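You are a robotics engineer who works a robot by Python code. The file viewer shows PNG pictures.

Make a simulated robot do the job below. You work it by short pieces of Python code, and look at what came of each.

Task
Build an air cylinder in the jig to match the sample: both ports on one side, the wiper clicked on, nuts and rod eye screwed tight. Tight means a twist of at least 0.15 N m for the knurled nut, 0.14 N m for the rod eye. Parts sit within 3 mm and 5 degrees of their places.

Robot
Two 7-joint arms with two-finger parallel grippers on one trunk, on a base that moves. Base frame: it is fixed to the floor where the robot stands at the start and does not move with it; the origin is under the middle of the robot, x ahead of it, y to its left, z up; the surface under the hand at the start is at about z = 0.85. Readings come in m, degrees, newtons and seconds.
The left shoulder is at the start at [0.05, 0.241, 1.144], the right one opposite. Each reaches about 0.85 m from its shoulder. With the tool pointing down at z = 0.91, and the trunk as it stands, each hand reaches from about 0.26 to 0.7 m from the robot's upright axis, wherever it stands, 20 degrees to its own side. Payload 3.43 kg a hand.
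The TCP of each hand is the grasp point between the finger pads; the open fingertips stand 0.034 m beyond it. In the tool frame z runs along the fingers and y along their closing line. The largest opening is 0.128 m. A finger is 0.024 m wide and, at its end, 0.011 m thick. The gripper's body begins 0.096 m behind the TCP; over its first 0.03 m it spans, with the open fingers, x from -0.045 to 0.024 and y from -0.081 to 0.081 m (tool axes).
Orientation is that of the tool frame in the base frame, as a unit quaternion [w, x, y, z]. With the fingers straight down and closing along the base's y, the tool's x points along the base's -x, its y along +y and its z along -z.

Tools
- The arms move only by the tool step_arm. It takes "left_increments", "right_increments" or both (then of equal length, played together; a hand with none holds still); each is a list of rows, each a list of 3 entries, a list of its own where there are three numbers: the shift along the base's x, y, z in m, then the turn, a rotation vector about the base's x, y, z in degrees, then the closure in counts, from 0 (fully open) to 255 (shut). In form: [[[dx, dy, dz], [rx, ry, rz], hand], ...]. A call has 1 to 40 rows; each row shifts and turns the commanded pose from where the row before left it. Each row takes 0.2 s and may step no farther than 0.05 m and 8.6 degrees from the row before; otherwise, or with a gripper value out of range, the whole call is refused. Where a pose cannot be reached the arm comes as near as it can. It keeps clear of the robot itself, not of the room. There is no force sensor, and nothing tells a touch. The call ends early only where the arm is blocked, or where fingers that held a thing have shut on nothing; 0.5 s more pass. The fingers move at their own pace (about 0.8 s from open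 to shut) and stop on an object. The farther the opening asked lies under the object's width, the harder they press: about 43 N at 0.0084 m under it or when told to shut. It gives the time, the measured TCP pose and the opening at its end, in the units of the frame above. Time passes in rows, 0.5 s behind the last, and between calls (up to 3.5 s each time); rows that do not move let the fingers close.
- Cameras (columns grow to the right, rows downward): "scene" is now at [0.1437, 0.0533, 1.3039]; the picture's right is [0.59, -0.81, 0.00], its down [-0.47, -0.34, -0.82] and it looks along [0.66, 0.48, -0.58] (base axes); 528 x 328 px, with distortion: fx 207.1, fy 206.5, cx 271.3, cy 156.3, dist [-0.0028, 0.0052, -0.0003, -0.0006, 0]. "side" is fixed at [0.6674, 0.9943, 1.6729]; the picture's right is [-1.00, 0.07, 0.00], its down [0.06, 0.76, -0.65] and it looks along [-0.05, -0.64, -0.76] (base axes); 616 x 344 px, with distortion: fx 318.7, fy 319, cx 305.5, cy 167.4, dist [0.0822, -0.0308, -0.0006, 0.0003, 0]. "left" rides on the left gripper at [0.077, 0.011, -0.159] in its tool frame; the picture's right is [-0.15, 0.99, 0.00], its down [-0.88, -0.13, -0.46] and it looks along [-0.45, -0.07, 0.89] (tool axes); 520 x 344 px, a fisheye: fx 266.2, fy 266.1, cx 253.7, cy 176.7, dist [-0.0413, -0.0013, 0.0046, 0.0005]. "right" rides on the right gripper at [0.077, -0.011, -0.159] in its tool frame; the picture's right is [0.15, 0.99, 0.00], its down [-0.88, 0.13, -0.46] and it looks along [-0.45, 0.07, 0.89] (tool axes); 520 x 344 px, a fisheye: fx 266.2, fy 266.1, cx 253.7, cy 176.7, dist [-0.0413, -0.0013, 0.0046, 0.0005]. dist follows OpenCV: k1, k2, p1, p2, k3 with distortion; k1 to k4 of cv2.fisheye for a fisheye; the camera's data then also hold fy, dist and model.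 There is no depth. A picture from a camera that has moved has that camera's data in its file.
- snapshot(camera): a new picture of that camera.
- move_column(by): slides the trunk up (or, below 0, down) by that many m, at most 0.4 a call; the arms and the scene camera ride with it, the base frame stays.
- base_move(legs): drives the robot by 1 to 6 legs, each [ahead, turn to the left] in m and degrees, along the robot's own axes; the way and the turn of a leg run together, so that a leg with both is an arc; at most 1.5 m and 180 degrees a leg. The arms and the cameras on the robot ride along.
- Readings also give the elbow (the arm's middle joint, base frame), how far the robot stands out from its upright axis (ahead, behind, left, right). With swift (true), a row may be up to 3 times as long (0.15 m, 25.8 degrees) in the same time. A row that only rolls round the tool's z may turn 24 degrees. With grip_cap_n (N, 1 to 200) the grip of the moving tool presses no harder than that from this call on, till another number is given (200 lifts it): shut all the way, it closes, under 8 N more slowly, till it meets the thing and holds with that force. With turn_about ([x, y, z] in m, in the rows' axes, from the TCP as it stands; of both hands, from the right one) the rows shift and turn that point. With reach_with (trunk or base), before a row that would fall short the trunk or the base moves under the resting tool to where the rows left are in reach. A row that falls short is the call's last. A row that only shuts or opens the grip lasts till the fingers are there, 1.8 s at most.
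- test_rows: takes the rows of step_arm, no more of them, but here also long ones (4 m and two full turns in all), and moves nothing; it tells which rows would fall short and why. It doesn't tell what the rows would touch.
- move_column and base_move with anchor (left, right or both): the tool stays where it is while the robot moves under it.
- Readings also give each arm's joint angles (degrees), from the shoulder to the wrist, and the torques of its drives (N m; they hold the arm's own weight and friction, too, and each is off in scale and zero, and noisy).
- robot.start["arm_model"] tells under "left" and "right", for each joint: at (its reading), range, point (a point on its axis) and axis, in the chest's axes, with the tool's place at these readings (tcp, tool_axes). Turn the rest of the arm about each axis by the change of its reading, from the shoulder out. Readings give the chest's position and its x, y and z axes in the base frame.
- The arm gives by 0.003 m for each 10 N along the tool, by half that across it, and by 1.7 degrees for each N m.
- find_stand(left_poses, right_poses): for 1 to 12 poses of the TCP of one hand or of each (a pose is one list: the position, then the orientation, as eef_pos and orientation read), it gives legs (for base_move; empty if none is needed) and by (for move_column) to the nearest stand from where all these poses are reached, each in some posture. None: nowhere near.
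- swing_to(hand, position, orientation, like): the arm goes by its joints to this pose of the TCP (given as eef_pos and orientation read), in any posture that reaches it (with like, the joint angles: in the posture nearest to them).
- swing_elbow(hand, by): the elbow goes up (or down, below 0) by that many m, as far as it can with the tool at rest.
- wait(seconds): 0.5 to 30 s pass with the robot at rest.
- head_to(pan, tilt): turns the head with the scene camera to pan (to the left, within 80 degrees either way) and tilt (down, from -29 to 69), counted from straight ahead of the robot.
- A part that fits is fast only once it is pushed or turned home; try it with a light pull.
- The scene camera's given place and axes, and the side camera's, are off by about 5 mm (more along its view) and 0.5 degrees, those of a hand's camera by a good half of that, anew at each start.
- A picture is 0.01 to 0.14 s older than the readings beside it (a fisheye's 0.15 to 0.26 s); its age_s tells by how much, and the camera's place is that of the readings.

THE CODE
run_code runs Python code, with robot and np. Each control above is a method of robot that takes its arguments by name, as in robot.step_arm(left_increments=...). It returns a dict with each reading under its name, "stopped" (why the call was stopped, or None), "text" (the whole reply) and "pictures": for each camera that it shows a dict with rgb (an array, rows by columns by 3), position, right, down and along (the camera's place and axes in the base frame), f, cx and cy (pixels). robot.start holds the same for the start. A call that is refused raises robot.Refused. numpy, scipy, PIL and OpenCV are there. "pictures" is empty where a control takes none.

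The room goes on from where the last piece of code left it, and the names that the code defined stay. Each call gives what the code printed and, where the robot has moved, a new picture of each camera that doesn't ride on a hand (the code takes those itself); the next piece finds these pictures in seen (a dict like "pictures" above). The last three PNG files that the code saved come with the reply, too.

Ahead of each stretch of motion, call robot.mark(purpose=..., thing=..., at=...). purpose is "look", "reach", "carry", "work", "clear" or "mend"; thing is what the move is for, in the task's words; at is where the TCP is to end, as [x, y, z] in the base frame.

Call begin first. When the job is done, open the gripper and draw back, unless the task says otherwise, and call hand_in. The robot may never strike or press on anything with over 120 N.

Request:
begin()

```text
The code runs in /workdir/runs/start0.
t: 0.0
left_eef_pos: [0.3631, 0.4986, 1.1754]
left_orientation: [0.0, -0.001, 1.0, -0.001]
left_gripper_width: 0.1279
left_joint angles: [-3.3, 122.6, 18.8, 82.0, 121.7, -106.8, 3.4]
left_joint torques: [6.07, 9.66, 4.91, -3.4, 0.0, -0.04, -0.02]
left_elbow: [0.0827, 0.5, 1.3126]
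right_eef_pos: [0.44, 0.0076, 1.1496]
right_orientation: [0.001, 0.0, 1.0, 0.001]
right_gripper_width: 0.1281
right_joint angles: [112.8, 5.1, -76.1, 70.5, 107.5, -111.6, 71.6]
right_joint torques: [13.95, 1.91, 6.82, -1.21, 0.35, 0.12, -0.05]
right_elbow: [0.3367, -0.2498, 1.2668]
trunk travel left (down, up): [-0.315, 0.086]
robot x, y, heading: [0.0001, -0.0, 0.0]
stands out: [0.485, 0.28, 0.58, 0.316]
chest position: [-0.0017, -0.0, 1.1442]
chest axes: [[1.0, 0.0, 0.0], [0.0, 1.0, 0.0], [0.0, 0.0, 1.0]]
head pan, tilt: [35.9, 35.1]
at 0 s; pictures: scene, side
```

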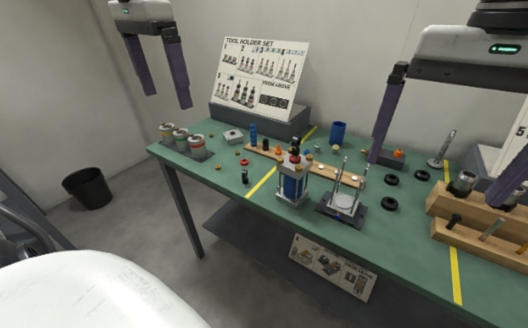

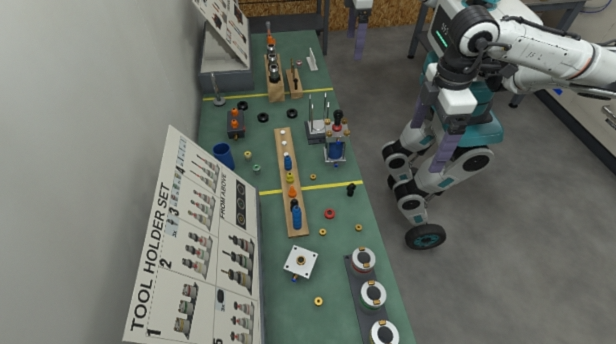

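```python
from PIL import Image
import cv2, json
print(robot.start.keys())
print(robot.start['text'])
print(robot.start['arm_model'])
P={}
for c in ['scene','side','left','right']:
    r=robot.snapshot(camera=c)
    P[c]=r['pictures'][c]
    print(c,{k:v for k,v in P[c].items() if k!='rgb'})
def save(p,name,box=None,s=3):
    im=Image.fromarray(p['rgb'] if isinstance(p,dict) else p)
    if box: im=im.crop(box)
    im=im.resize((int(im.width*s),int(im.height*s)),Image.BICUBIC)
    im.save(name)
save(P['scene'],'scene.png');save(P['left'],'left.png');save(P['right'],'right.png')
```

```text
dict_keys(['stopped', 'text', 't', 'left_eef_pos', 'left_orientation', 'left_gripper_width', 'left_joint angles', 'left_joint torques', 'left_elbow', 'right_eef_pos', 'right_orientation', 'right_gripper_width', 'right_joint angles', 'right_joint torques', 'right_elbow', 'trunk travel left (down, up)', 'robot x, y, heading', 'stands out', 'chest position', 'chest axes', 'head pan, tilt', 'pictures', 'arm_model'])
t: 0.0
left_eef_pos: [0.3631, 0.4986, 1.1754]
left_orientation: [0.0, -0.001, 1.0, -0.001]
left_gripper_width: 0.1279
left_joint angles: [-3.3, 122.6, 18.8, 82.0, 121.7, -106.8, 3.4]
left_joint torques: [6.07, 9.66, 4.91, -3.4, 0.0, -0.04, -0.02]
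left_elbow: [0.0827, 0.5, 1.3126]
right_eef_pos: [0.44, 0.0076, 1.1496]
right_orientation: [0.001, 0.0, 1.0, 0.001]
right_gripper_width: 0.1281
right_joint angles: [112.8, 5.1, -76.1, 70.5, 107.5, -111.6, 71.6]
right_joint torques: [13.95, 1.91, 6.82, -1.21, 0.35, 0.12, -0.05]
right_elbow: [0.3367, -0.2498, 1.2668]
trunk travel left (down, up): [-0.315, 0.086]
robot x, y, heading: [0.0001, -0.0, 0.0]
stands out: [0.485, 0.28, 0.58, 0.316]
chest position: [-0.0017, -0.0, 1.1442]
chest axes: [[1.0, 0.0, 0.0], [0.0, 1.0, 0.0], [0.0, 0.0, 1.0]]
head pan, tilt: [35.9, 35.1]
{'left': {'at': [-3.29, 122.61, 18.81, 82.02, 121.68, -106.78, 3.39], 'range': [[-66.0, 170.0], [-23.0, 147.0], [-147.0, 147.0], [2.0, 144.0], [-164.0, 164.0], [-115.0, 115.0], [-172.0, 172.0]], 'point': [[0.05, 0.1768, 0.0], [0.05, 0.2412, 0.0], [0.0529, 0.3195, 0.05], [0.0788, 0.4988, 0.1711], [0.1685, 0.5107, 0.209], [0.3634, 0.4994, 0.268], [0.3635, 0.4994, 0.213]], 'axis': [[0.0, -1.0, 0.0], [0.9983, 0.0, -0.0575], [-0.031, -0.8423, -0.5381], [0.2761, 0.5102, -0.8146], [-0.9556, 0.0551, -0.2894], [-0.0576, -0.9983, -0.0001], [-0.0007, 0.0, 1.0]], 'slides': [False, False, False, False, False, False, False], 'tcp': [0.3636, 0.4994, 0.032], 'tool_axes': [[-1.0, -0.0015, -0.0007], [-0.0015, 1.0, 0.0], [0.0007, 0.0, -1.0]]}, 'right': {'at': [112.84, 5.13, -76.09, 70.47, 107.47, -111.6, 71.55], 'range': [[-66.0, 170.0], [-23.0, 147.0], [-147.0, 147.0], [2.0, 144.0], [-164.0, 164.0], [-115.0, 115.0], [-172.0, 172.0]], 'point': [[0.05, -0.1767, 0.0], [0.05, -0.2411, 0.0], [0.1354, -0.2495, 0.036], [0.3343, -0.2495, 0.1249], [0.3799, -0.1731, 0.166], [0.44, 0.0067, 0.2414], [0.44, 0.0068, 0.1864]], 'axis': [[0.0, -1.0, 0.0], [0.3881, 0.0, -0.9216], [0.9179, -0.0893, 0.3866], [-0.3965, -0.2394, 0.8863], [0.2943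, 0.8813, 0.3697], [0.9485, -0.3168, 0.0001], [0.0006, 0.0016, -1.0]], 'slides': [False, False, False, False, False, False, False], 'tcp': [0.4401, 0.0071, 0.0054], 'tool_axes': [[-1.0, 0.0003, -0.0006], [0.0003, 1.0, 0.0016], [0.0006, 0.0016, -1.0]]}}
scene {'position': array([0.1437, 0.0533, 1.3039]), 'right': array([ 0.5864, -0.81  ,  0.    ]), 'down': array([-0.4662, -0.3376, -0.8177]), 'along': array([ 0.6623,  0.4795, -0.5756]), 'f': 207.1, 'cx': 271.3, 'cy': 156.3, 'fy': 206.5, 'dist': array([-0.0028,  0.0052, -0.0003, -0.0006,  0.    ]), 'model': 'radial', 'age_s': 0.032}
side {'position': array([0.6674, 0.9943, 1.6729]), 'right': array([-0.9974,  0.0722,  0.    ]), 'down': array([ 0.0551,  0.7614, -0.6459]), 'along': array([-0.0466, -0.6442, -0.7634]), 'f': 318.7, 'cx': 305.5, 'cy': 167.4, 'fy': 319.0, 'dist': array([ 0.0822, -0.0308, -0.0006,  0.0003,  0.    ]), 'model': 'radial', 'age_s': 0.041}
left {'position': array([0.2867, 0.5114, 1.3344]), 'right': array([1.451e-01, 9.894e-01, 3.000e-04]), 'down': array([ 0.8803, -0.1293,  0.4564]), 'along': array([ 0.4516, -0.0659, -0.8897]), 'f': 266.2, 'cx': 253.7, 'cy': 176.7, 'fy': 266.1, 'dist': array([-0.0413, -0.0013,  0.0046,  0.0005]), 'model': 'fisheye', 'age_s': 0.227}
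right {'position': array([ 0.3619, -0.0044,  1.3067]), 'right': array([-0.1464,  0.9893,  0.0019]), 'down': array([0.8804, 0.1294, 0.4561]), 'along': array([ 0.4511,  0.0685, -0.8898]), 'f': 266.2, 'cx': 253.7, 'cy': 176.7, 'fy': 266.1, 'dist': array([-0.0413, -0.0013,  0.0046,  0.0005]), 'model': 'fisheye', 'age_s': 0.158}
at 0 s; pictures: scene.png, left.png, right.png
```

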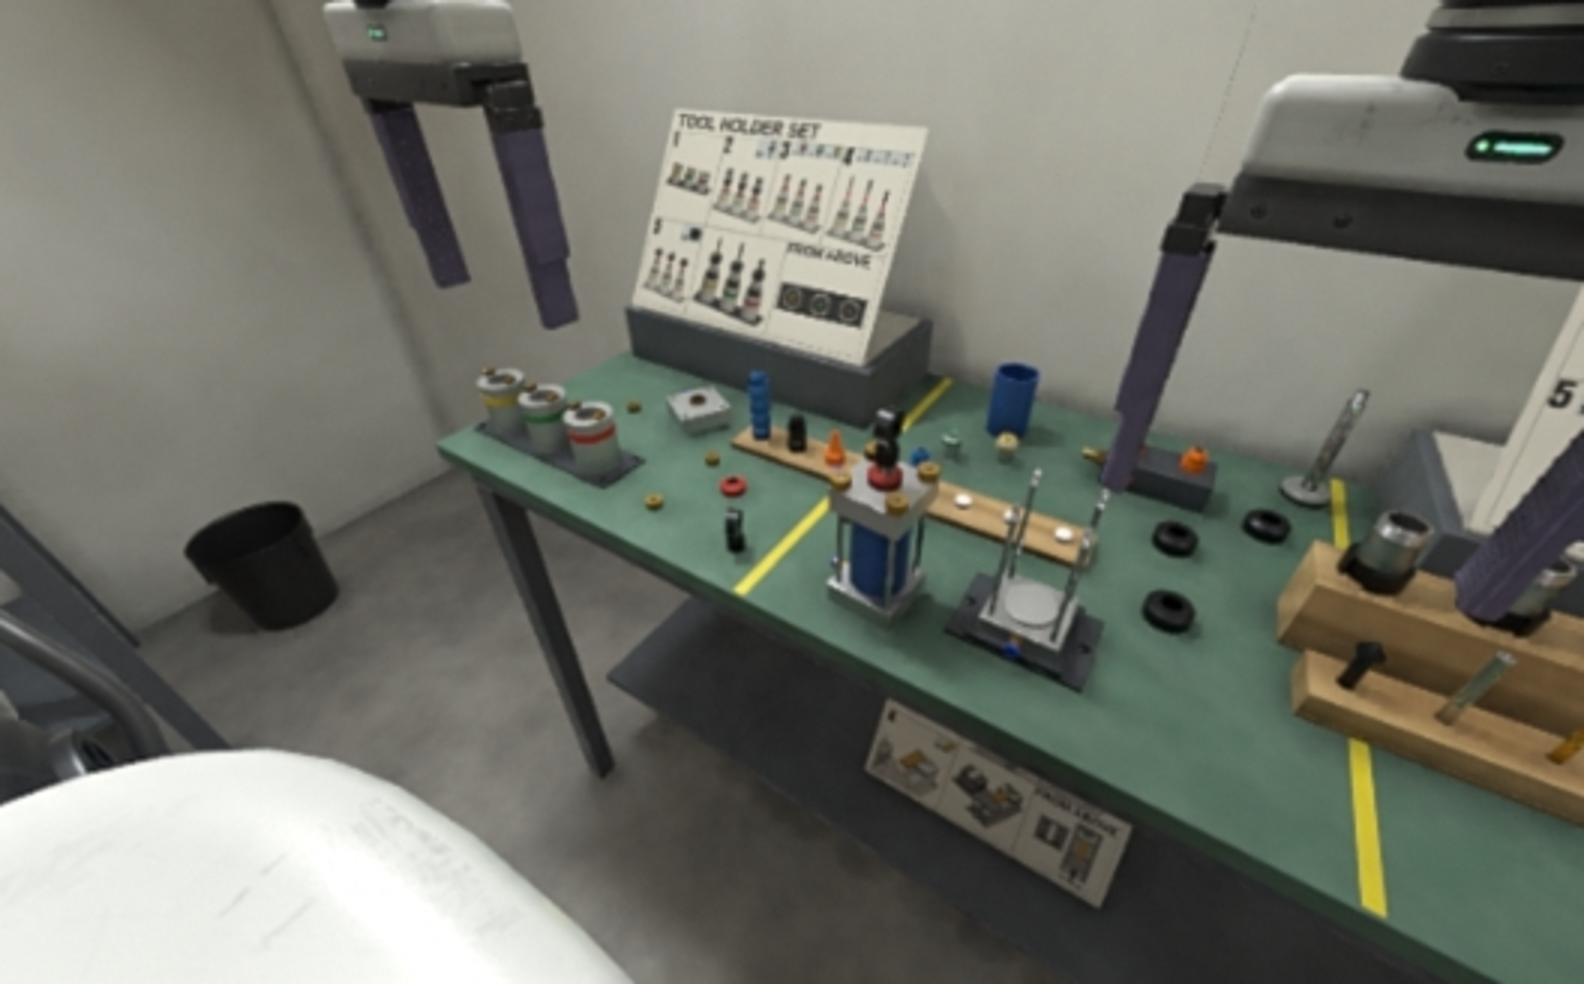

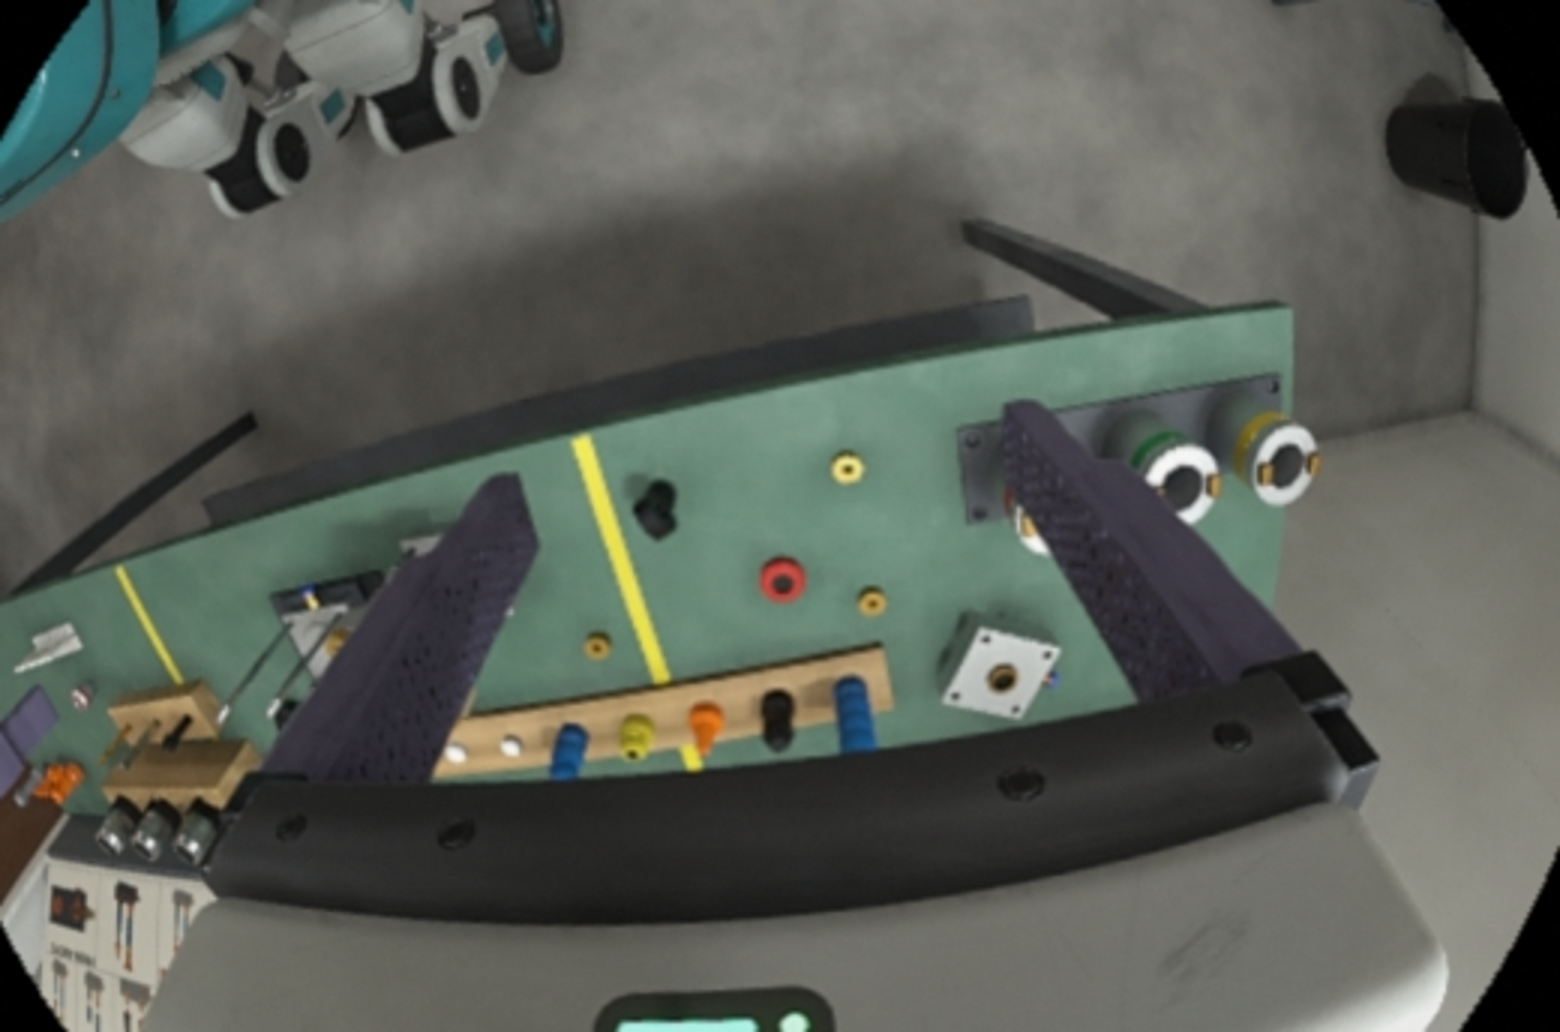

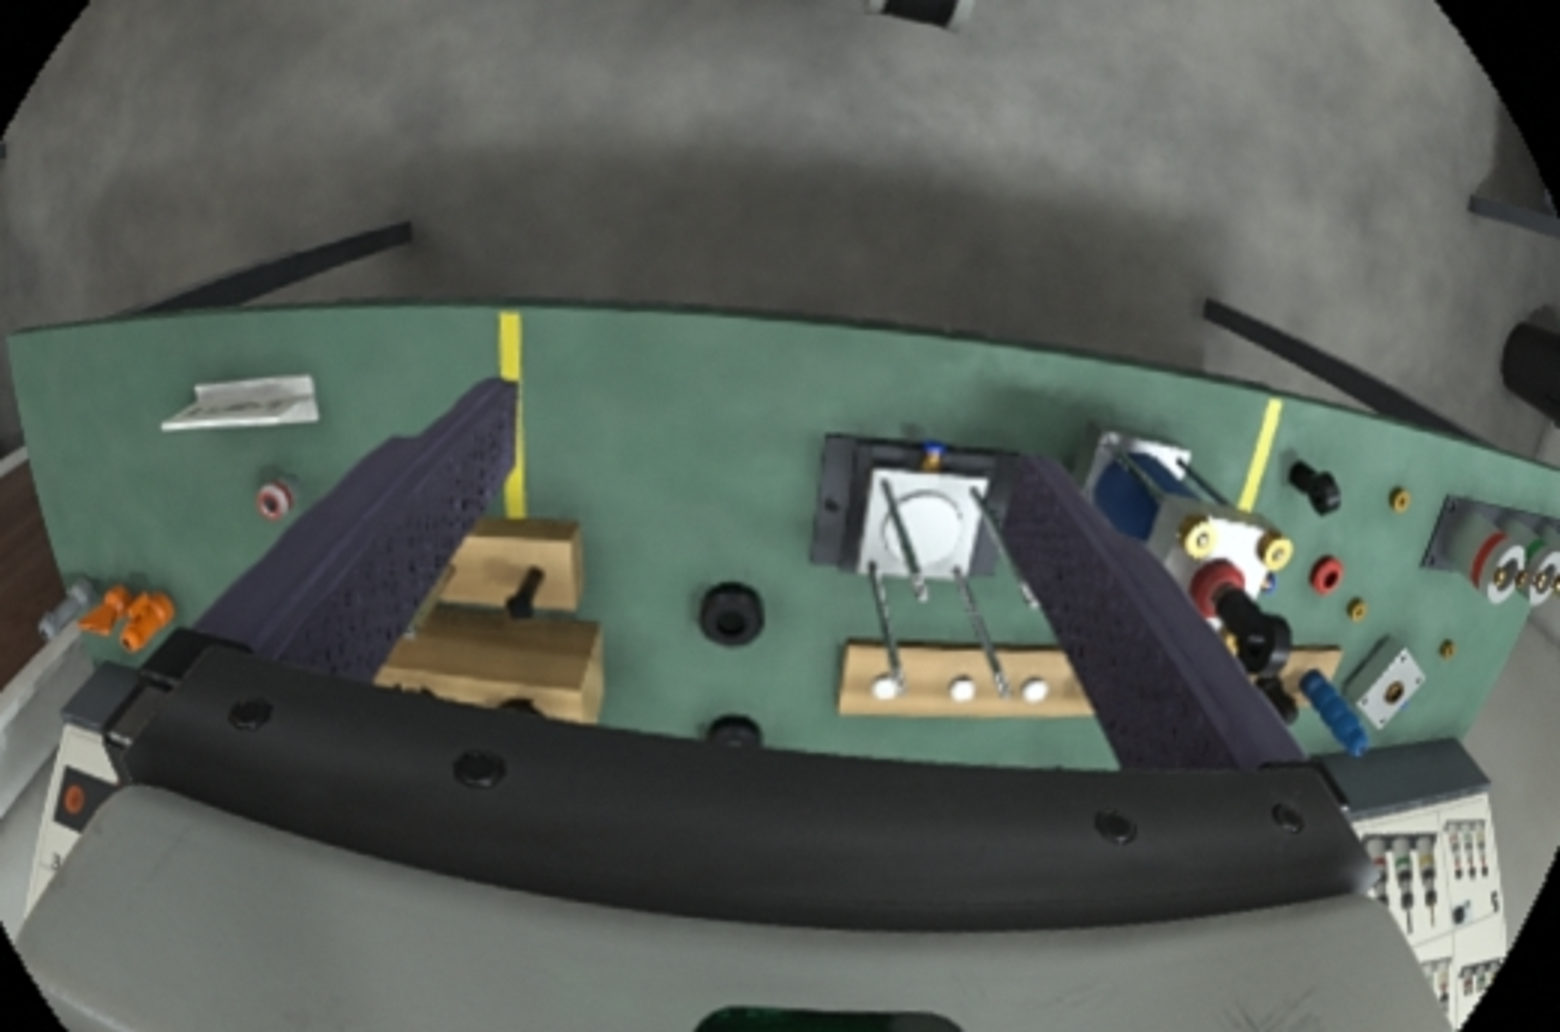

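```python
save(P['side'],'side.png',(180,60,420,330),5)
save(P['scene'],'scene.png',(200,100,470,240),6)
save(P['right'],'right.png',(260,120,510,260),6)
```

```text
at 0 s; pictures: side.png, scene.png, right.png
```

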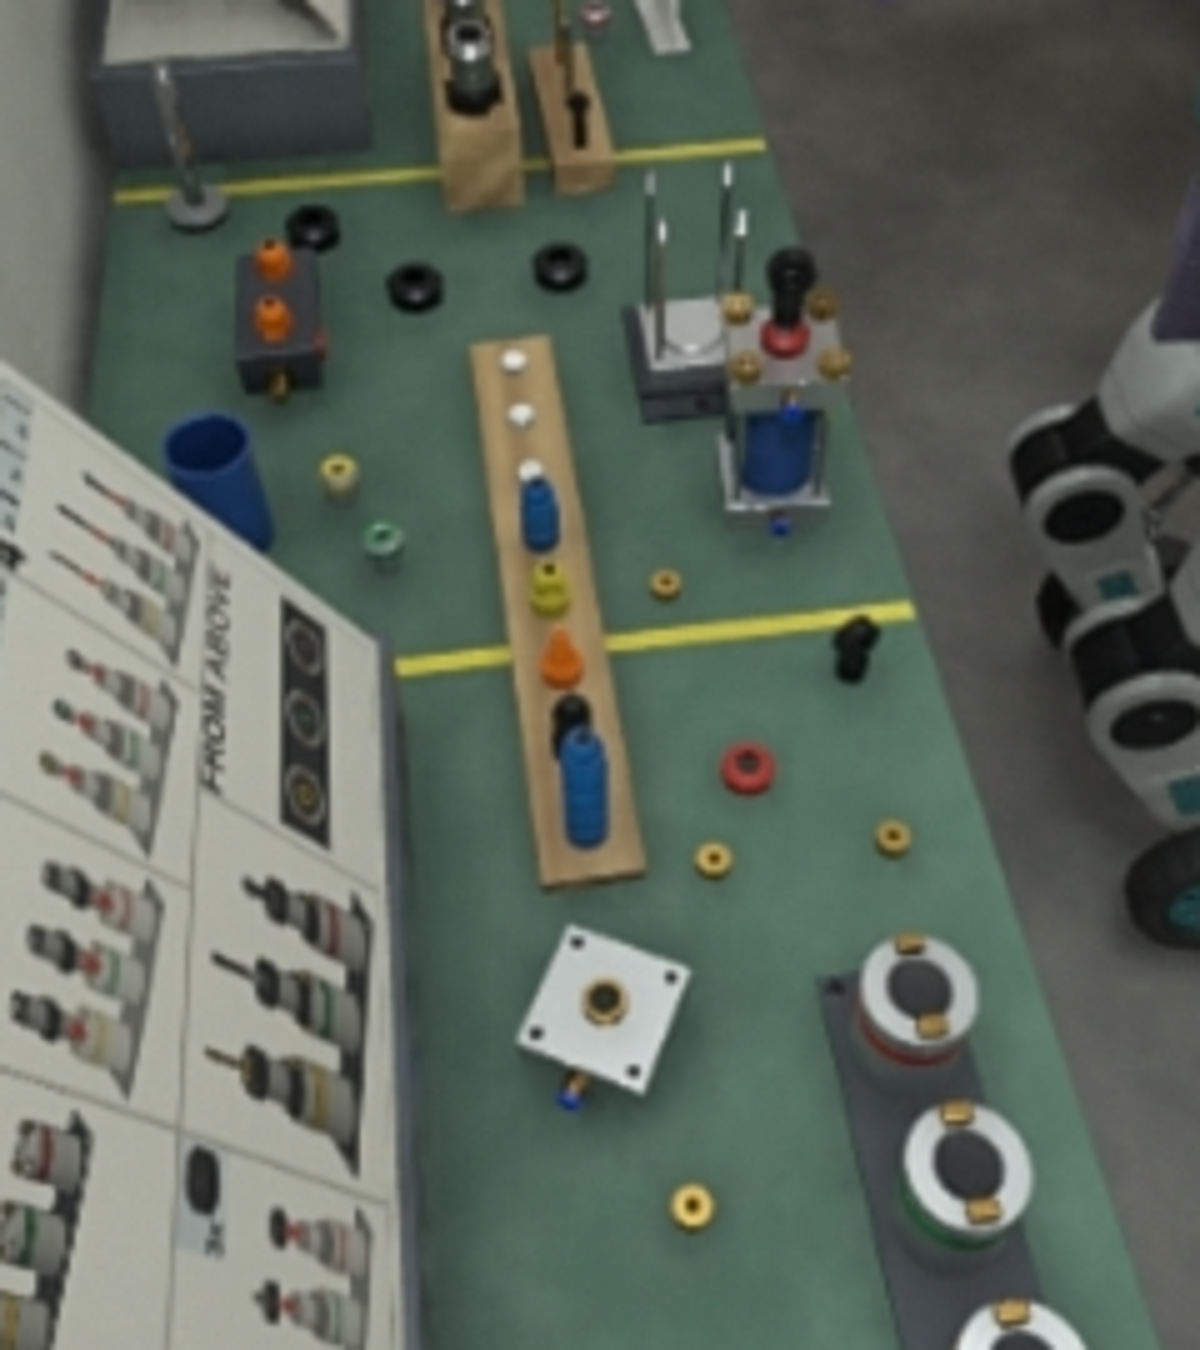

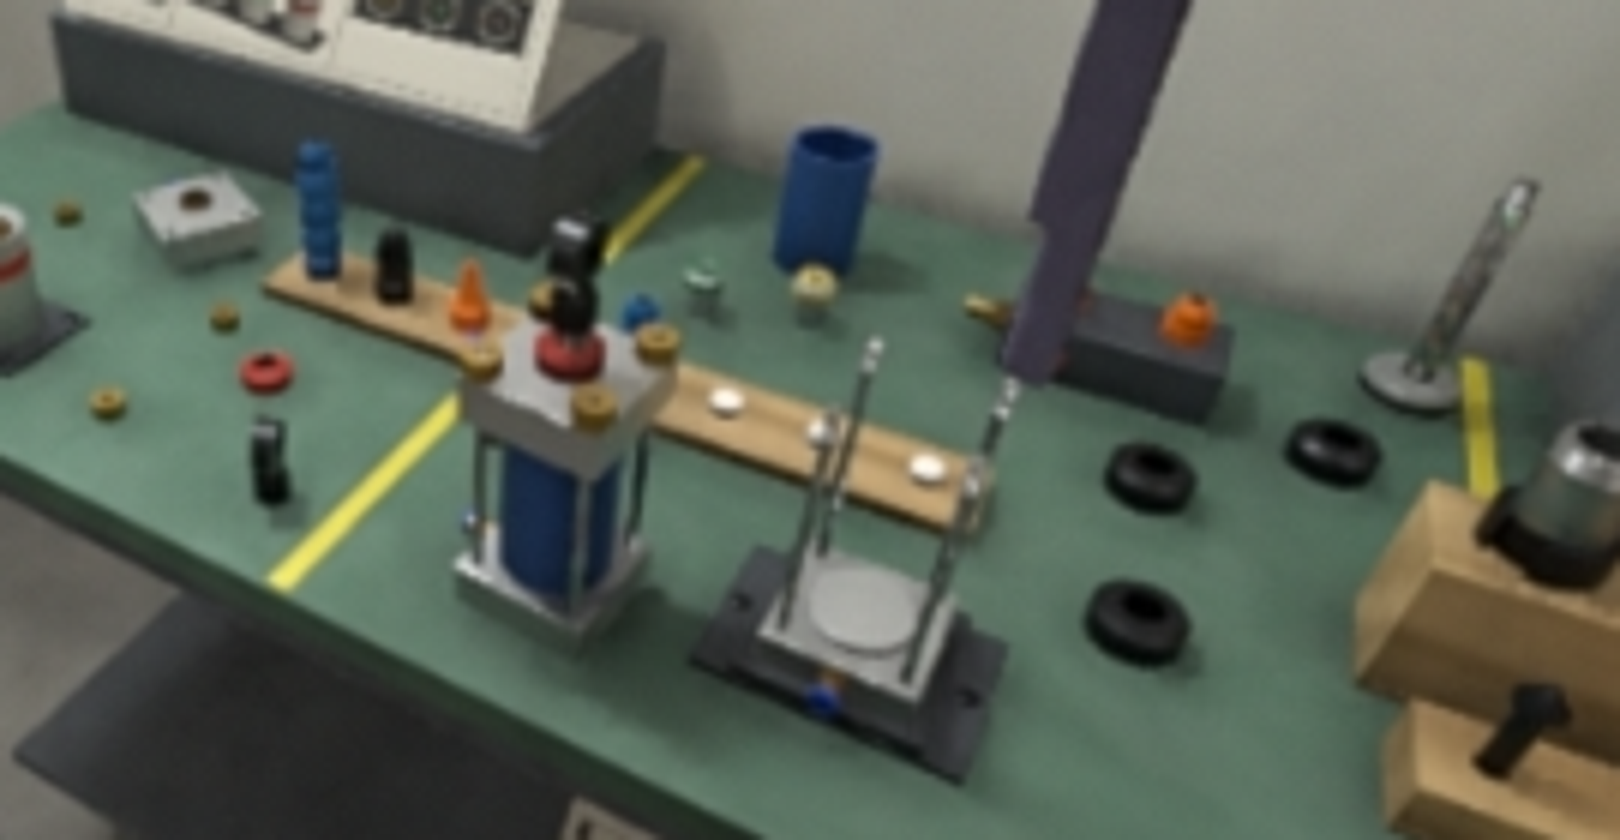

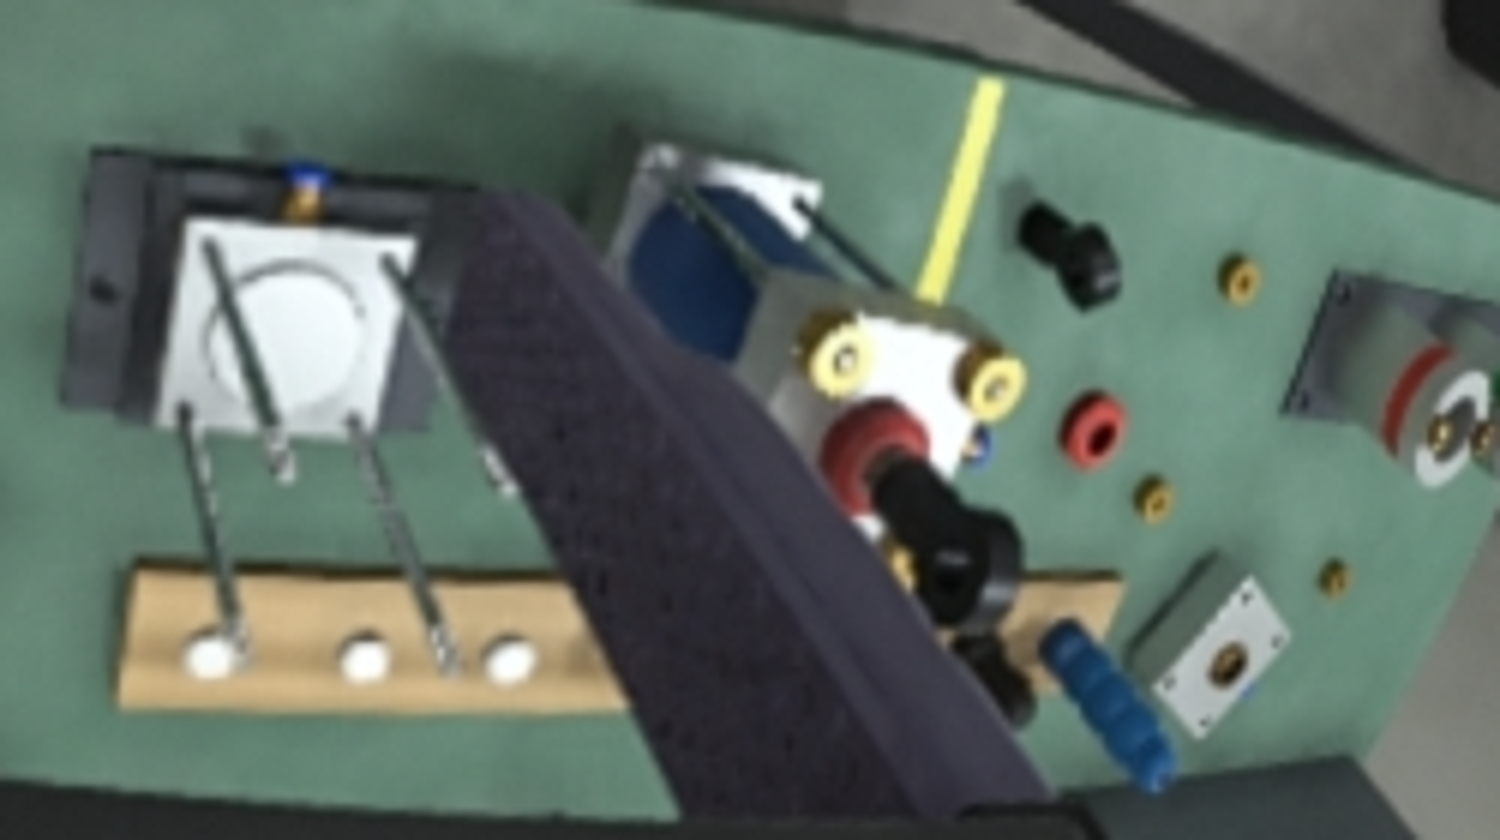

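```python
from scipy.spatial.transform import Rotation as Rot
from scipy.optimize import least_squares
def Kof(p): return np.array([[p['f'],0,p['cx']],[0,p['fy'],p['cy']],[0,0,1.]])
def Rof(p):
    R=np.stack([p['right'],p['down'],p['along']],1)
    u,s,vt=np.linalg.svd(R); return u@vt
def proj(p,X):
    X=np.atleast_2d(np.array(X,float))
    Xc=(X-p['position'])@Rof(p)
    d=p['dist']
    if p['model']=='fisheye':
        r=np.hypot(Xc[:,0],Xc[:,1]); th=np.arctan2(r,Xc[:,2])
        td=th*(1+d[0]*th**2+d[1]*th**4+d[2]*th**6+d[3]*th**8)
        x=Xc[:,0]/np.maximum(r,1e-12)*td; y=Xc[:,1]/np.maximum(r,1e-12)*td
    else:
        a=Xc[:,0]/Xc[:,2]; b=Xc[:,1]/Xc[:,2]; r2=a*a+b*b
        k=1+d[0]*r2+d[1]*r2**2+d[4]*r2**3
        x=a*k+2*d[2]*a*b+d[3]*(r2+2*a*a); y=b*k+d[2]*(r2+2*b*b)+2*d[3]*a*b
    return np.stack([p['f']*x+p['cx'],p['fy']*y+p['cy']],1)
def ray(p,uv):
    uv=np.array(uv,float).reshape(-1,1,2)
    if p['model']=='fisheye': n=cv2.fisheye.undistortPoints(uv,Kof(p),np.array(p['dist'],float))
    else: n=cv2.undistortPoints(uv,Kof(p),np.array(p['dist'],float))
    n=n.reshape(-1,2); v=np.c_[n,np.ones(len(n))]@Rof(p).T
    v/=np.linalg.norm(v,axis=1)[:,None]
    return v[0] if len(v)==1 else v
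def onz(p,uv,z):
    v=np.atleast_2d(ray(p,uv)); o=p['position']+v*((z-p['position'][2])/v[:,2])[:,None]
    return o[0] if len(o)==1 else o
def tri(obs):
    A=np.zeros((3,3));b=np.zeros(3)
    for p,uv in obs:
        v=ray(p,uv);M=np.eye(3)-np.outer(v,v);A+=M;b+=M@p['position']
    X=np.linalg.solve(A,b)
    r=least_squares(lambda X:np.concatenate([proj(p,X)[0]-uv for p,uv in obs]),X)
    return r.x,r.fun
def px(xy,box=(0,0),s=3): return np.array([(xy[0]+.5)/s-.5+box[0],(xy[1]+.5)/s-.5+box[1]])
np.set_printoptions(precision=4,suppress=True,linewidth=150)
sd=lambda *a:('side',px(a,(180,60),5)); sc=lambda *a:('scene',px(a,(200,100),6)); rr=lambda *a:('right',px(a,(260,120),6)); ll=lambda *a:('left',px(a,(0,0),3))
O={'nutA':[sd(666,581),ll(597,648)],
'nutB':[sd(714,857),ll(873,602),sc(224,314),rr(1156,499)],
'nutC':[sd(893,835),ll(848,468),sc(108,400),rr(1242,281)],
'nutD':[sd(692,1205),sc(67,209),rr(1336,578)],
'wiper':[sd(748,762),ll(783,582),sc(266,360),rr(1101,435)],
'head':[sd(605,998),ll(1003,679),sc(196,197),rr(1231,666)],
'rod_nr':[sd(728,168),sc(975,478),rr(285,472)],
'rod_nl':[sd(742,214),sc(832,415),rr(508,486)],
'rod_fr':[sd(651,176),sc(1012,384),rr(238,655)],
'rod_fl':[sd(662,222),sc(877,343),rr(451,667)],
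'barrel':[sd(207,441),sc(835,144)],
'pistontop':[sd(161,68),sc(1524,186)],
'pistonbase':[sd(196,203),sc(1416,374)],
'eyetop':[sd(858,628),sc(267,422),rr(1100,275),ll(657,520)],
'sampletop':[sd(792,258),sc(575,225),rr(990,590)],
'w1':[sd(513,359),sc(927,466),rr(211,659)],
'w2':[sd(521,412),sc(822,430),rr(366,660),ll(455,754)],
'w3':[sd(530,469),sc(726,401),rr(511,661),ll(511,747)],
}
for k,v in O.items():
    X,r=tri([(P[c],uv) for c,uv in v]); print(k,X,np.round(r,1))
```

```text
nutA [0.5992 0.3459 0.8675] [-0.8 -1.4  0.7 -0.8]
nutB [0.5896 0.5465 0.8643] [-1.  -1.3  0.5 -0.9 -2.   0.4 -0.9  1. ]
nutC [0.4862 0.5388 0.8646] [-1.2 -1.6  0.6 -1.1 -2.2  0.4 -1.3  1.3]
nutD [0.6201 0.7355 0.8632] [-0.8 -0.5 -2.6  0.7 -0.7  0.5]
wiper [0.5626 0.4865 0.8679] [-0.8 -1.6  0.5 -0.7 -2.2  0.9 -0.9  1.2]
head [0.6572 0.6368 0.8891] [-1.2 -1.4  0.8 -0.6 -2.3  0.5 -1.1  0.3]
rod_nr [0.5382 0.0954 1.0011] [-1.  -1.1 -1.3 -0.6 -0.6 -0.6]
rod_nl [0.5337 0.1495 1.0053] [-0.7 -1.3 -1.4  0.5 -0.4  0.1]
rod_fr [0.5914 0.0977 1.0039] [-1.  -2.2 -1.4  1.8  0.1  0.5]
rod_fl [0.5877 0.1523 1.0057] [-0.8 -1.7 -1.8  0.9 -0.4  0.2]
barrel [0.8852 0.2723 0.9417] [-0.7 -1.1 -1.2  1. ]
pistontop [ 0.9398 -0.0694  0.9932] [-0.8 -2.4 -1.2  1.5]
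pistonbase [ 0.9412 -0.0692  0.8701] [-0.9 -2.  -1.2  1.3]
eyetop [0.4891 0.4167 0.8993] [-0.9 -1.3 -2.7  1.7 -0.6  2.1 -0.1 -0.7]
sampletop [0.5181 0.26   1.0585] [-0.2 -1.3 -2.   0.7 -0.8  0.5]
w1 [0.694  0.1334 0.8712] [-1.  -1.4 -1.   1.3  0.2  0.2]
w2 [0.6899 0.1902 0.8719] [-1.1 -1.1 -1.2  1.   0.1  1.  -0.3 -1. ]
w3 [0.6848 0.2458 0.8719] [-0.9 -1.1 -1.5  0.5 -0.3  0.8 -0.2 -1. ]
at 0 s; pictures: none, as the robot has not moved
```

```python
def avg(c,n=4):
    ps=[robot.snapshot(camera=c) for i in range(n)]
    p=dict(ps[-1]['pictures'][c]); 
    p['f32']=np.mean([q['pictures'][c]['rgb'].astype(np.float32) for q in ps],0)
    p['rgb']=np.clip(p['f32']+.5,0,255).astype(np.uint8)
    p['rd']={k:v for k,v in ps[-1].items() if k not in('pictures',)}
    p['cam']=c
    return p
for c in P: P[c]=avg(c,6)
print(P['left']['rd'])
print('edge',onz(P['right'],[px((511,314)),px((1276,401)),px((12,338))],0.855),onz(P['left'],[px((581,437)),px((1292,310)),px((119,567))],0.855))
save(P['side'],'side.png',(330,0,616,270),5)
save(P['scene'],'scene.png',(100,0,220,120),8)
save(P['scene'],'scene2.png',(350,20,528,220),6)
```

```text
{'stopped': None, 'text': 'taken', 'taken': ''}
edge [[ 0.4696 -0.1378  0.855 ]
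 [ 0.4374  0.3709  0.855 ]
 [ 0.4998 -0.6365  0.855 ]] [[ 0.4447  0.3692  0.855 ]
 [ 0.4084  0.8793  0.855 ]
 [ 0.4796 -0.1292  0.855 ]]
at 0 s; pictures: side.png, scene.png, scene2.png
```

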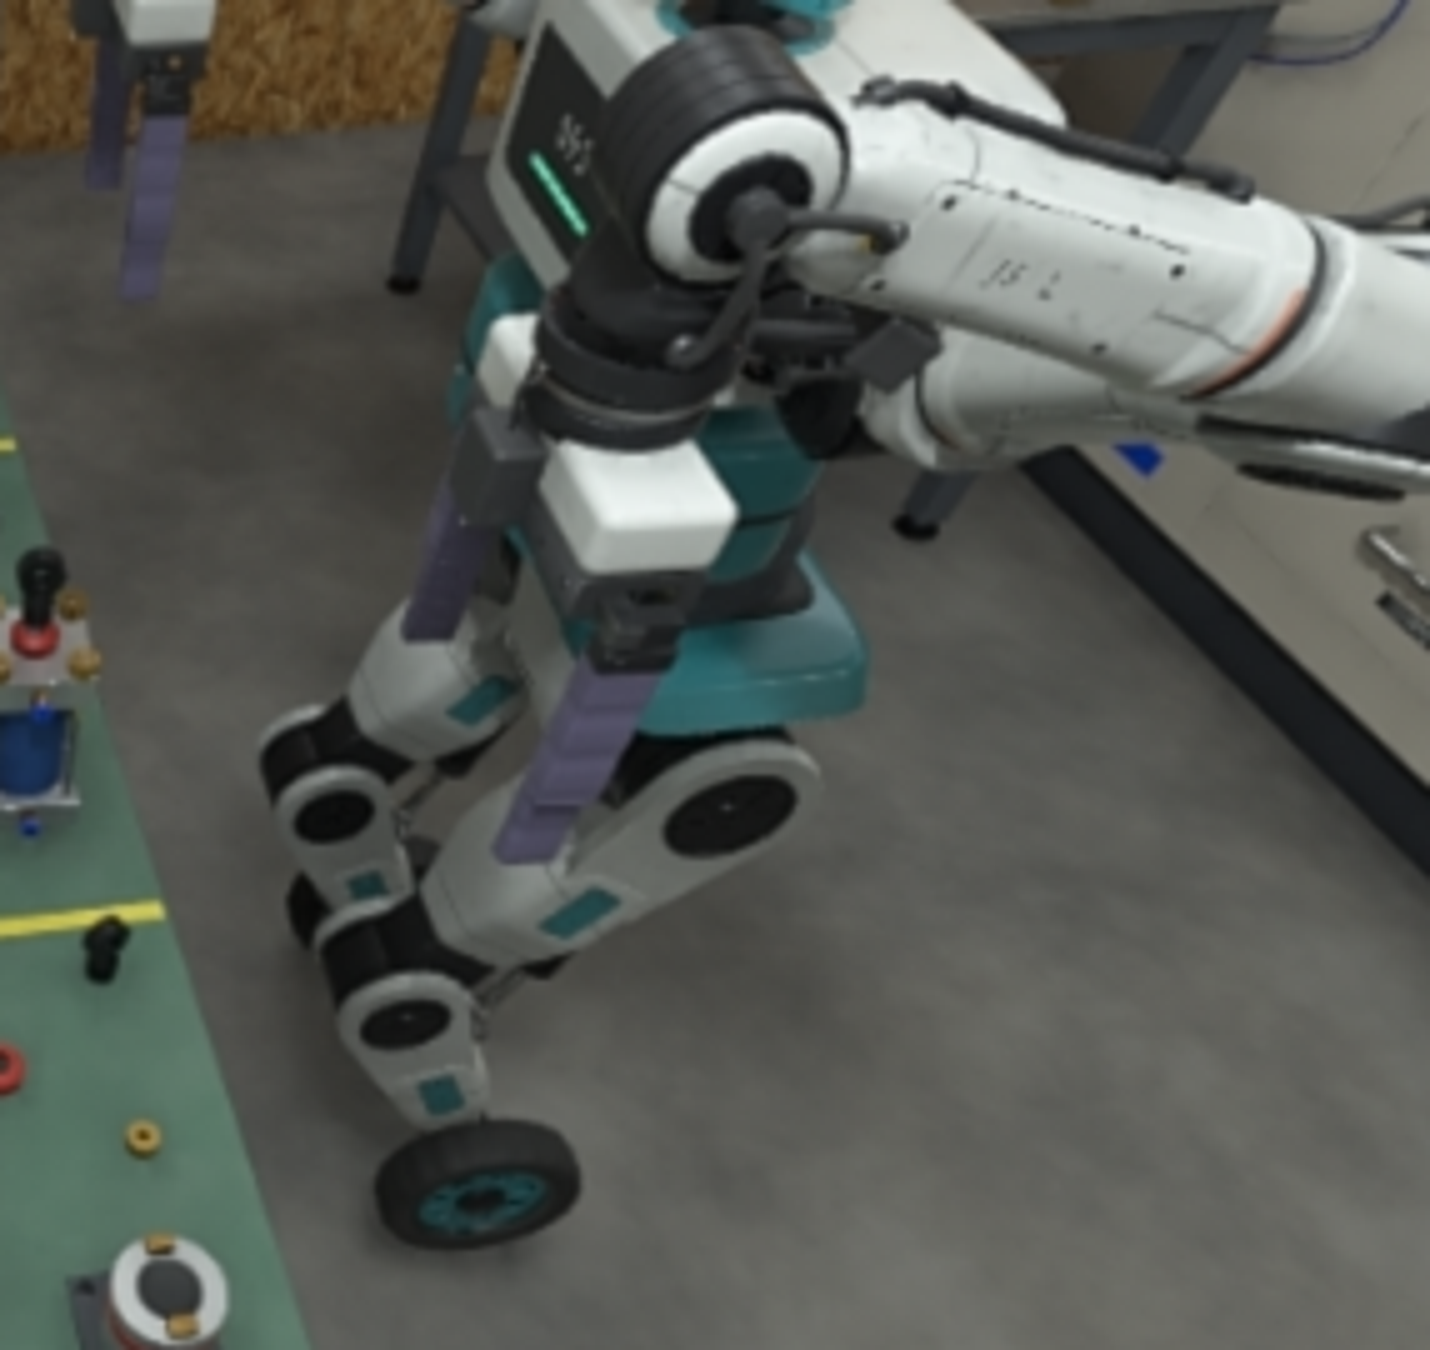

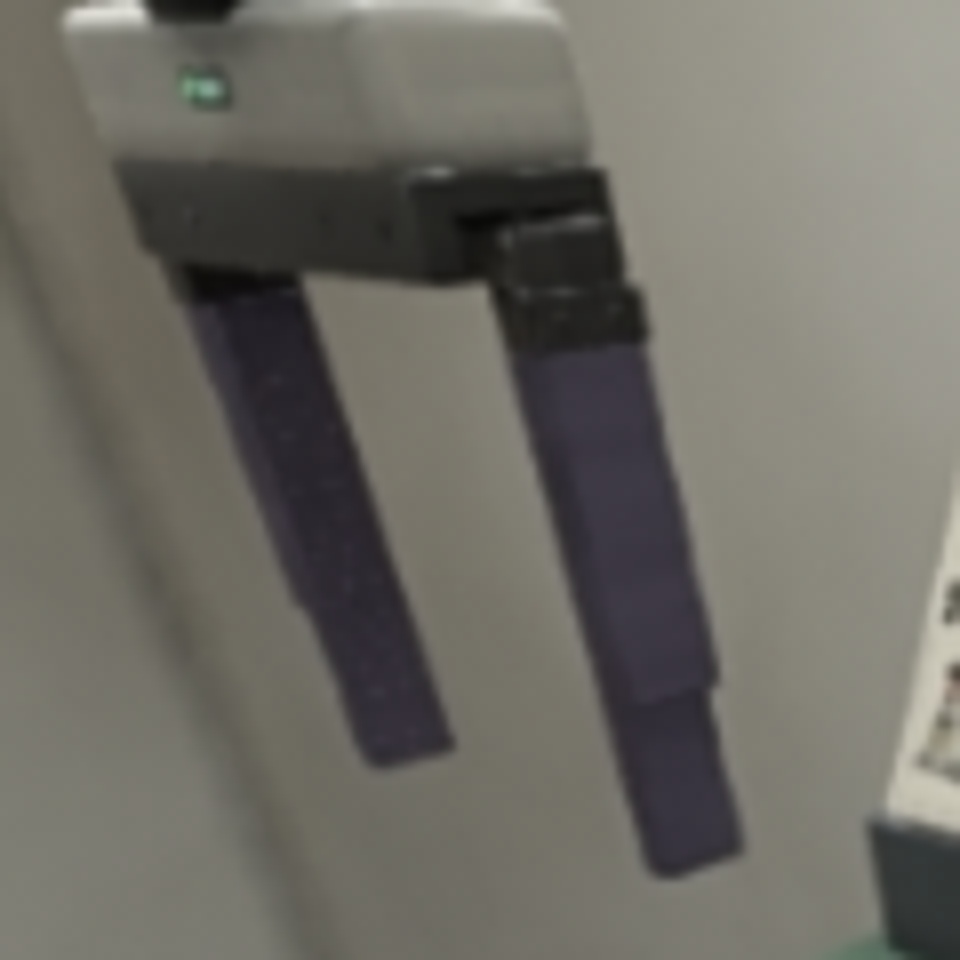

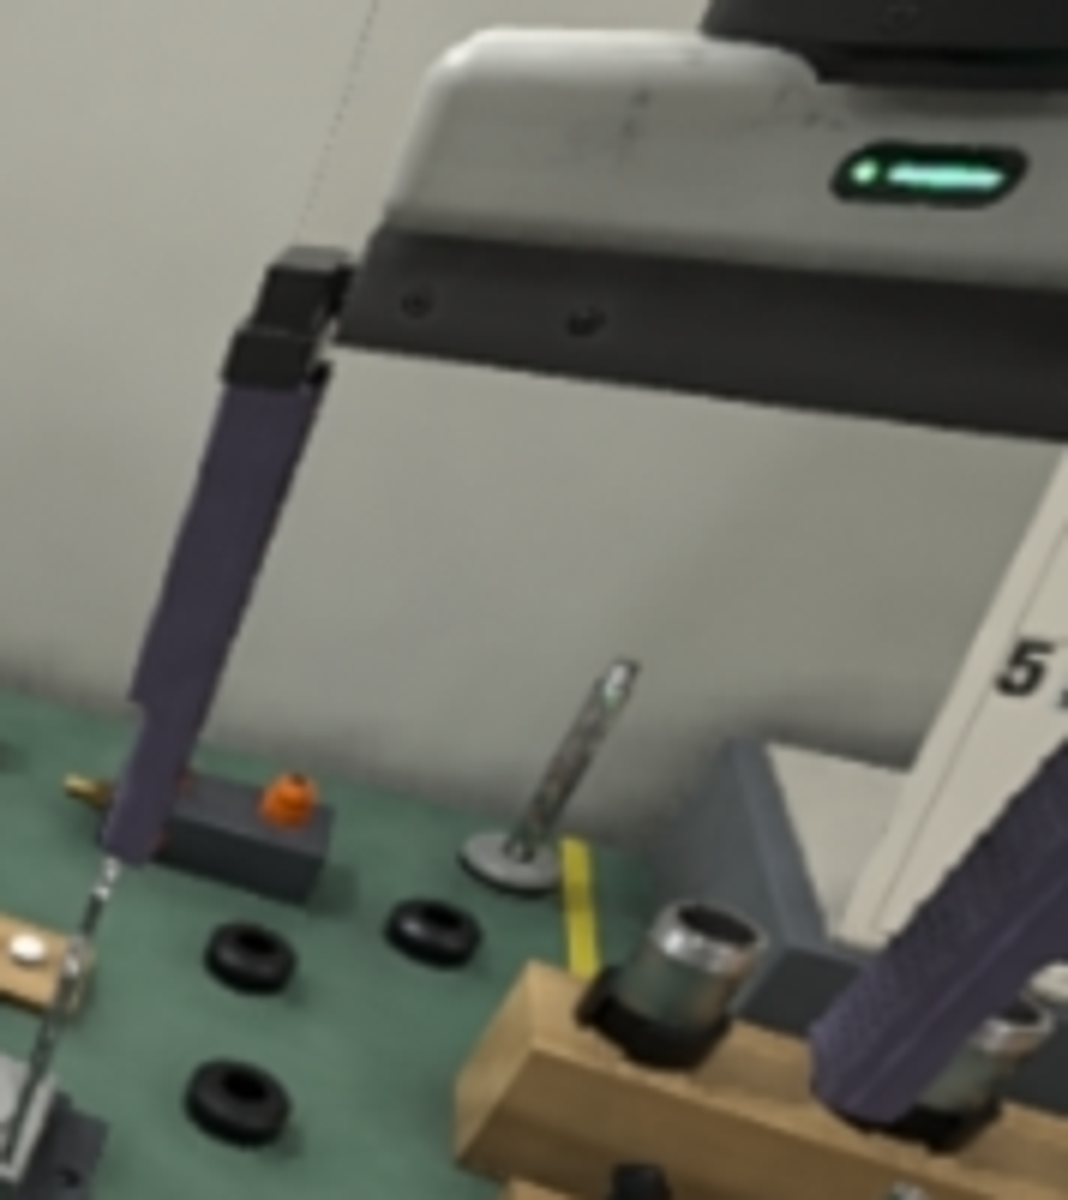

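```python
s2=lambda *a:(P['side'],px(a,(330,0),5)); L3=lambda *a:(P['left'],px(a)); R3=lambda *a:(P['right'],px(a)); S3=lambda *a:(P['scene'],px(a))
print('kneeL',tri([s2(405,1024),L3(463,90)]))
print('kneeR',tri([s2(332,815),L3(291,152)]))
print('shelf corner',tri([L3(1029,297),S3(608,677)]))
print('leg foot',tri([L3(965,228),S3(600,776)]))
print('table corner',tri([L3(1292,310),S3(440,441)]))
print('tape L',tri([L3(581,437),S3(741,592),R3(1276,401),(P['side'],px((913,608),(180,60),5))]))
print('tape R',tri([L3(119,567),S3(1377,912),R3(511,314),(P['side'],px((764,145),(180,60),5))]))
print('tape R far',tri([S3(1337,482),(P['side'],px((115,197),(180,60),5))]))
print('poster top right',tri([S3(928,128),(P['side'],np.array([169,125.]))]))
print('poster bottom right',tri([S3(864,367),(P['side'],np.array([255.5,187.]))]))
print('box2 corner top far',tri([S3(1413,430),(P['side'],px((88,70),(180,60),5))]))
def quatR(q): return Rot.from_quat([q[1],q[2],q[3],q[0]]).as_matrix()
def Rquat(R):
    q=Rot.from_matrix(R).as_quat(); return [float(q[3]),float(q[0]),float(q[1]),float(q[2])]
from PIL import ImageDraw
def show(p,name,box=None,s=3,lines=(),pts=(),gain=1.0,gamma=1.0):
    a=p.get('f32',p['rgb']).astype(np.float32)
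    a=np.clip(255*(np.clip(a*gain,0,255)/255)**gamma,0,255).astype(np.uint8)
    im=Image.fromarray(a)
    box=box or (0,0,im.width,im.height)
    box=tuple(int(b) for b in box)
    im=im.crop(box); im=im.resize((int(im.width*s),int(im.height*s)),Image.BICUBIC)
    d=ImageDraw.Draw(im)
    T=lambda uv:[tuple(x) for x in ((uv-np.array(box[:2])+.5)*s-.5)]
    for L in lines: d.line(T(proj(p,L)),fill=(255,0,255),width=1)
    for X in pts:
        x,y=T(proj(p,X))[0]; d.line([(x-4,y),(x+4,y)],fill=(0,255,255)); d.line([(x,y-4),(x,y+4)],fill=(0,255,255))
    if name: im.save(name)
    return im
def boxlines(lo,hi):
    x0,y0,z0=lo;x1,y1,z1=hi
    return [np.array(a) for a in [[(x0,y0,z0),(x1,y0,z0),(x1,y1,z0),(x0,y1,z0),(x0,y0,z0)],[(x0,y0,z1),(x1,y0,z1),(x1,y1,z1),(x0,y1,z1),(x0,y0,z1)],[(x0,y0,z0),(x0,y0,z1)],[(x1,y0,z0),(x1,y0,z1)],[(x1,y1,z0),(x1,y1,z1)],[(x0,y1,z0),(x0,y1,z1)]]]
def fingerlines(pos,R,w):
    L=[]
    for s in(1,-1):
        L+=boxlines((-.012,s*w/2,0.0),(.012,s*(w/2+.011),.034))
    return [l@R.T+pos for l in L]
st=robot.start
FL=fingerlines(np.array(st['left_eef_pos']),quatR(st['left_orientation']),.128)
FR=fingerlines(np.array(st['right_eef_pos']),quatR(st['right_orientation']),.128)
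show(P['left'],'left.png',(70,110,470,290),4,FL,gamma=.7)
show(P['right'],'right.png',(50,110,450,290),4,FR,gamma=.7)
show(P['scene'],'scene.png',(100,0,528,220),4,FL+FR,gamma=.7)
print(st['left_eef_pos'],st['left_orientation'])
```

```text
kneeL (array([0.1243, 0.1859, 0.4146]), array([-1.92  , -1.2887,  0.8405, -1.7027]))
kneeR (array([ 0.1302, -0.0557,  0.4351]), array([-0.8665, -0.993 ,  0.6052, -0.768 ]))
shelf corner (array([0.534 , 0.8688, 0.2186]), array([-0.2721,  1.0793, -1.2077,  0.6532]))
leg foot (array([0.4431, 0.8286, 0.0224]), array([-0.0087,  0.0368, -0.0367,  0.0173]))
table corner (array([0.4125, 0.8801, 0.8519]), array([-0.5879,  1.4627, -2.1983,  0.9937]))
tape L (array([0.4421, 0.3692, 0.855 ]), array([-0.264 , -1.2234, -2.9459,  0.5138, -1.191 ,  1.8891, -1.4021, -1.4925]))
tape R (array([ 0.4745, -0.1367,  0.8532]), array([-1.6973, -1.5999, -0.8895,  1.5215,  0.7335,  2.4796, -0.8498, -1.7787]))
tape R far (array([ 1.0127, -0.1039,  0.8503]), array([-0.9453,  1.0248, -0.6204, -1.5396]))
poster top right (array([0.9237, 0.4537, 1.203 ]), array([-1.7896,  1.8294, -0.634 , -1.4397]))
poster bottom right (array([0.7728, 0.4383, 0.945 ]), array([-1.7362,  1.1234, -1.0338, -1.1111]))
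box2 corner top far (array([ 1.0135, -0.1393,  0.9403]), array([-0.2844,  0.3548, -0.1713, -0.5624]))
[0.3631, 0.4986, 1.1754] [0.0, -0.001, 1.0, -0.001]
at 0 s; pictures: left.png, right.png, scene.png
```

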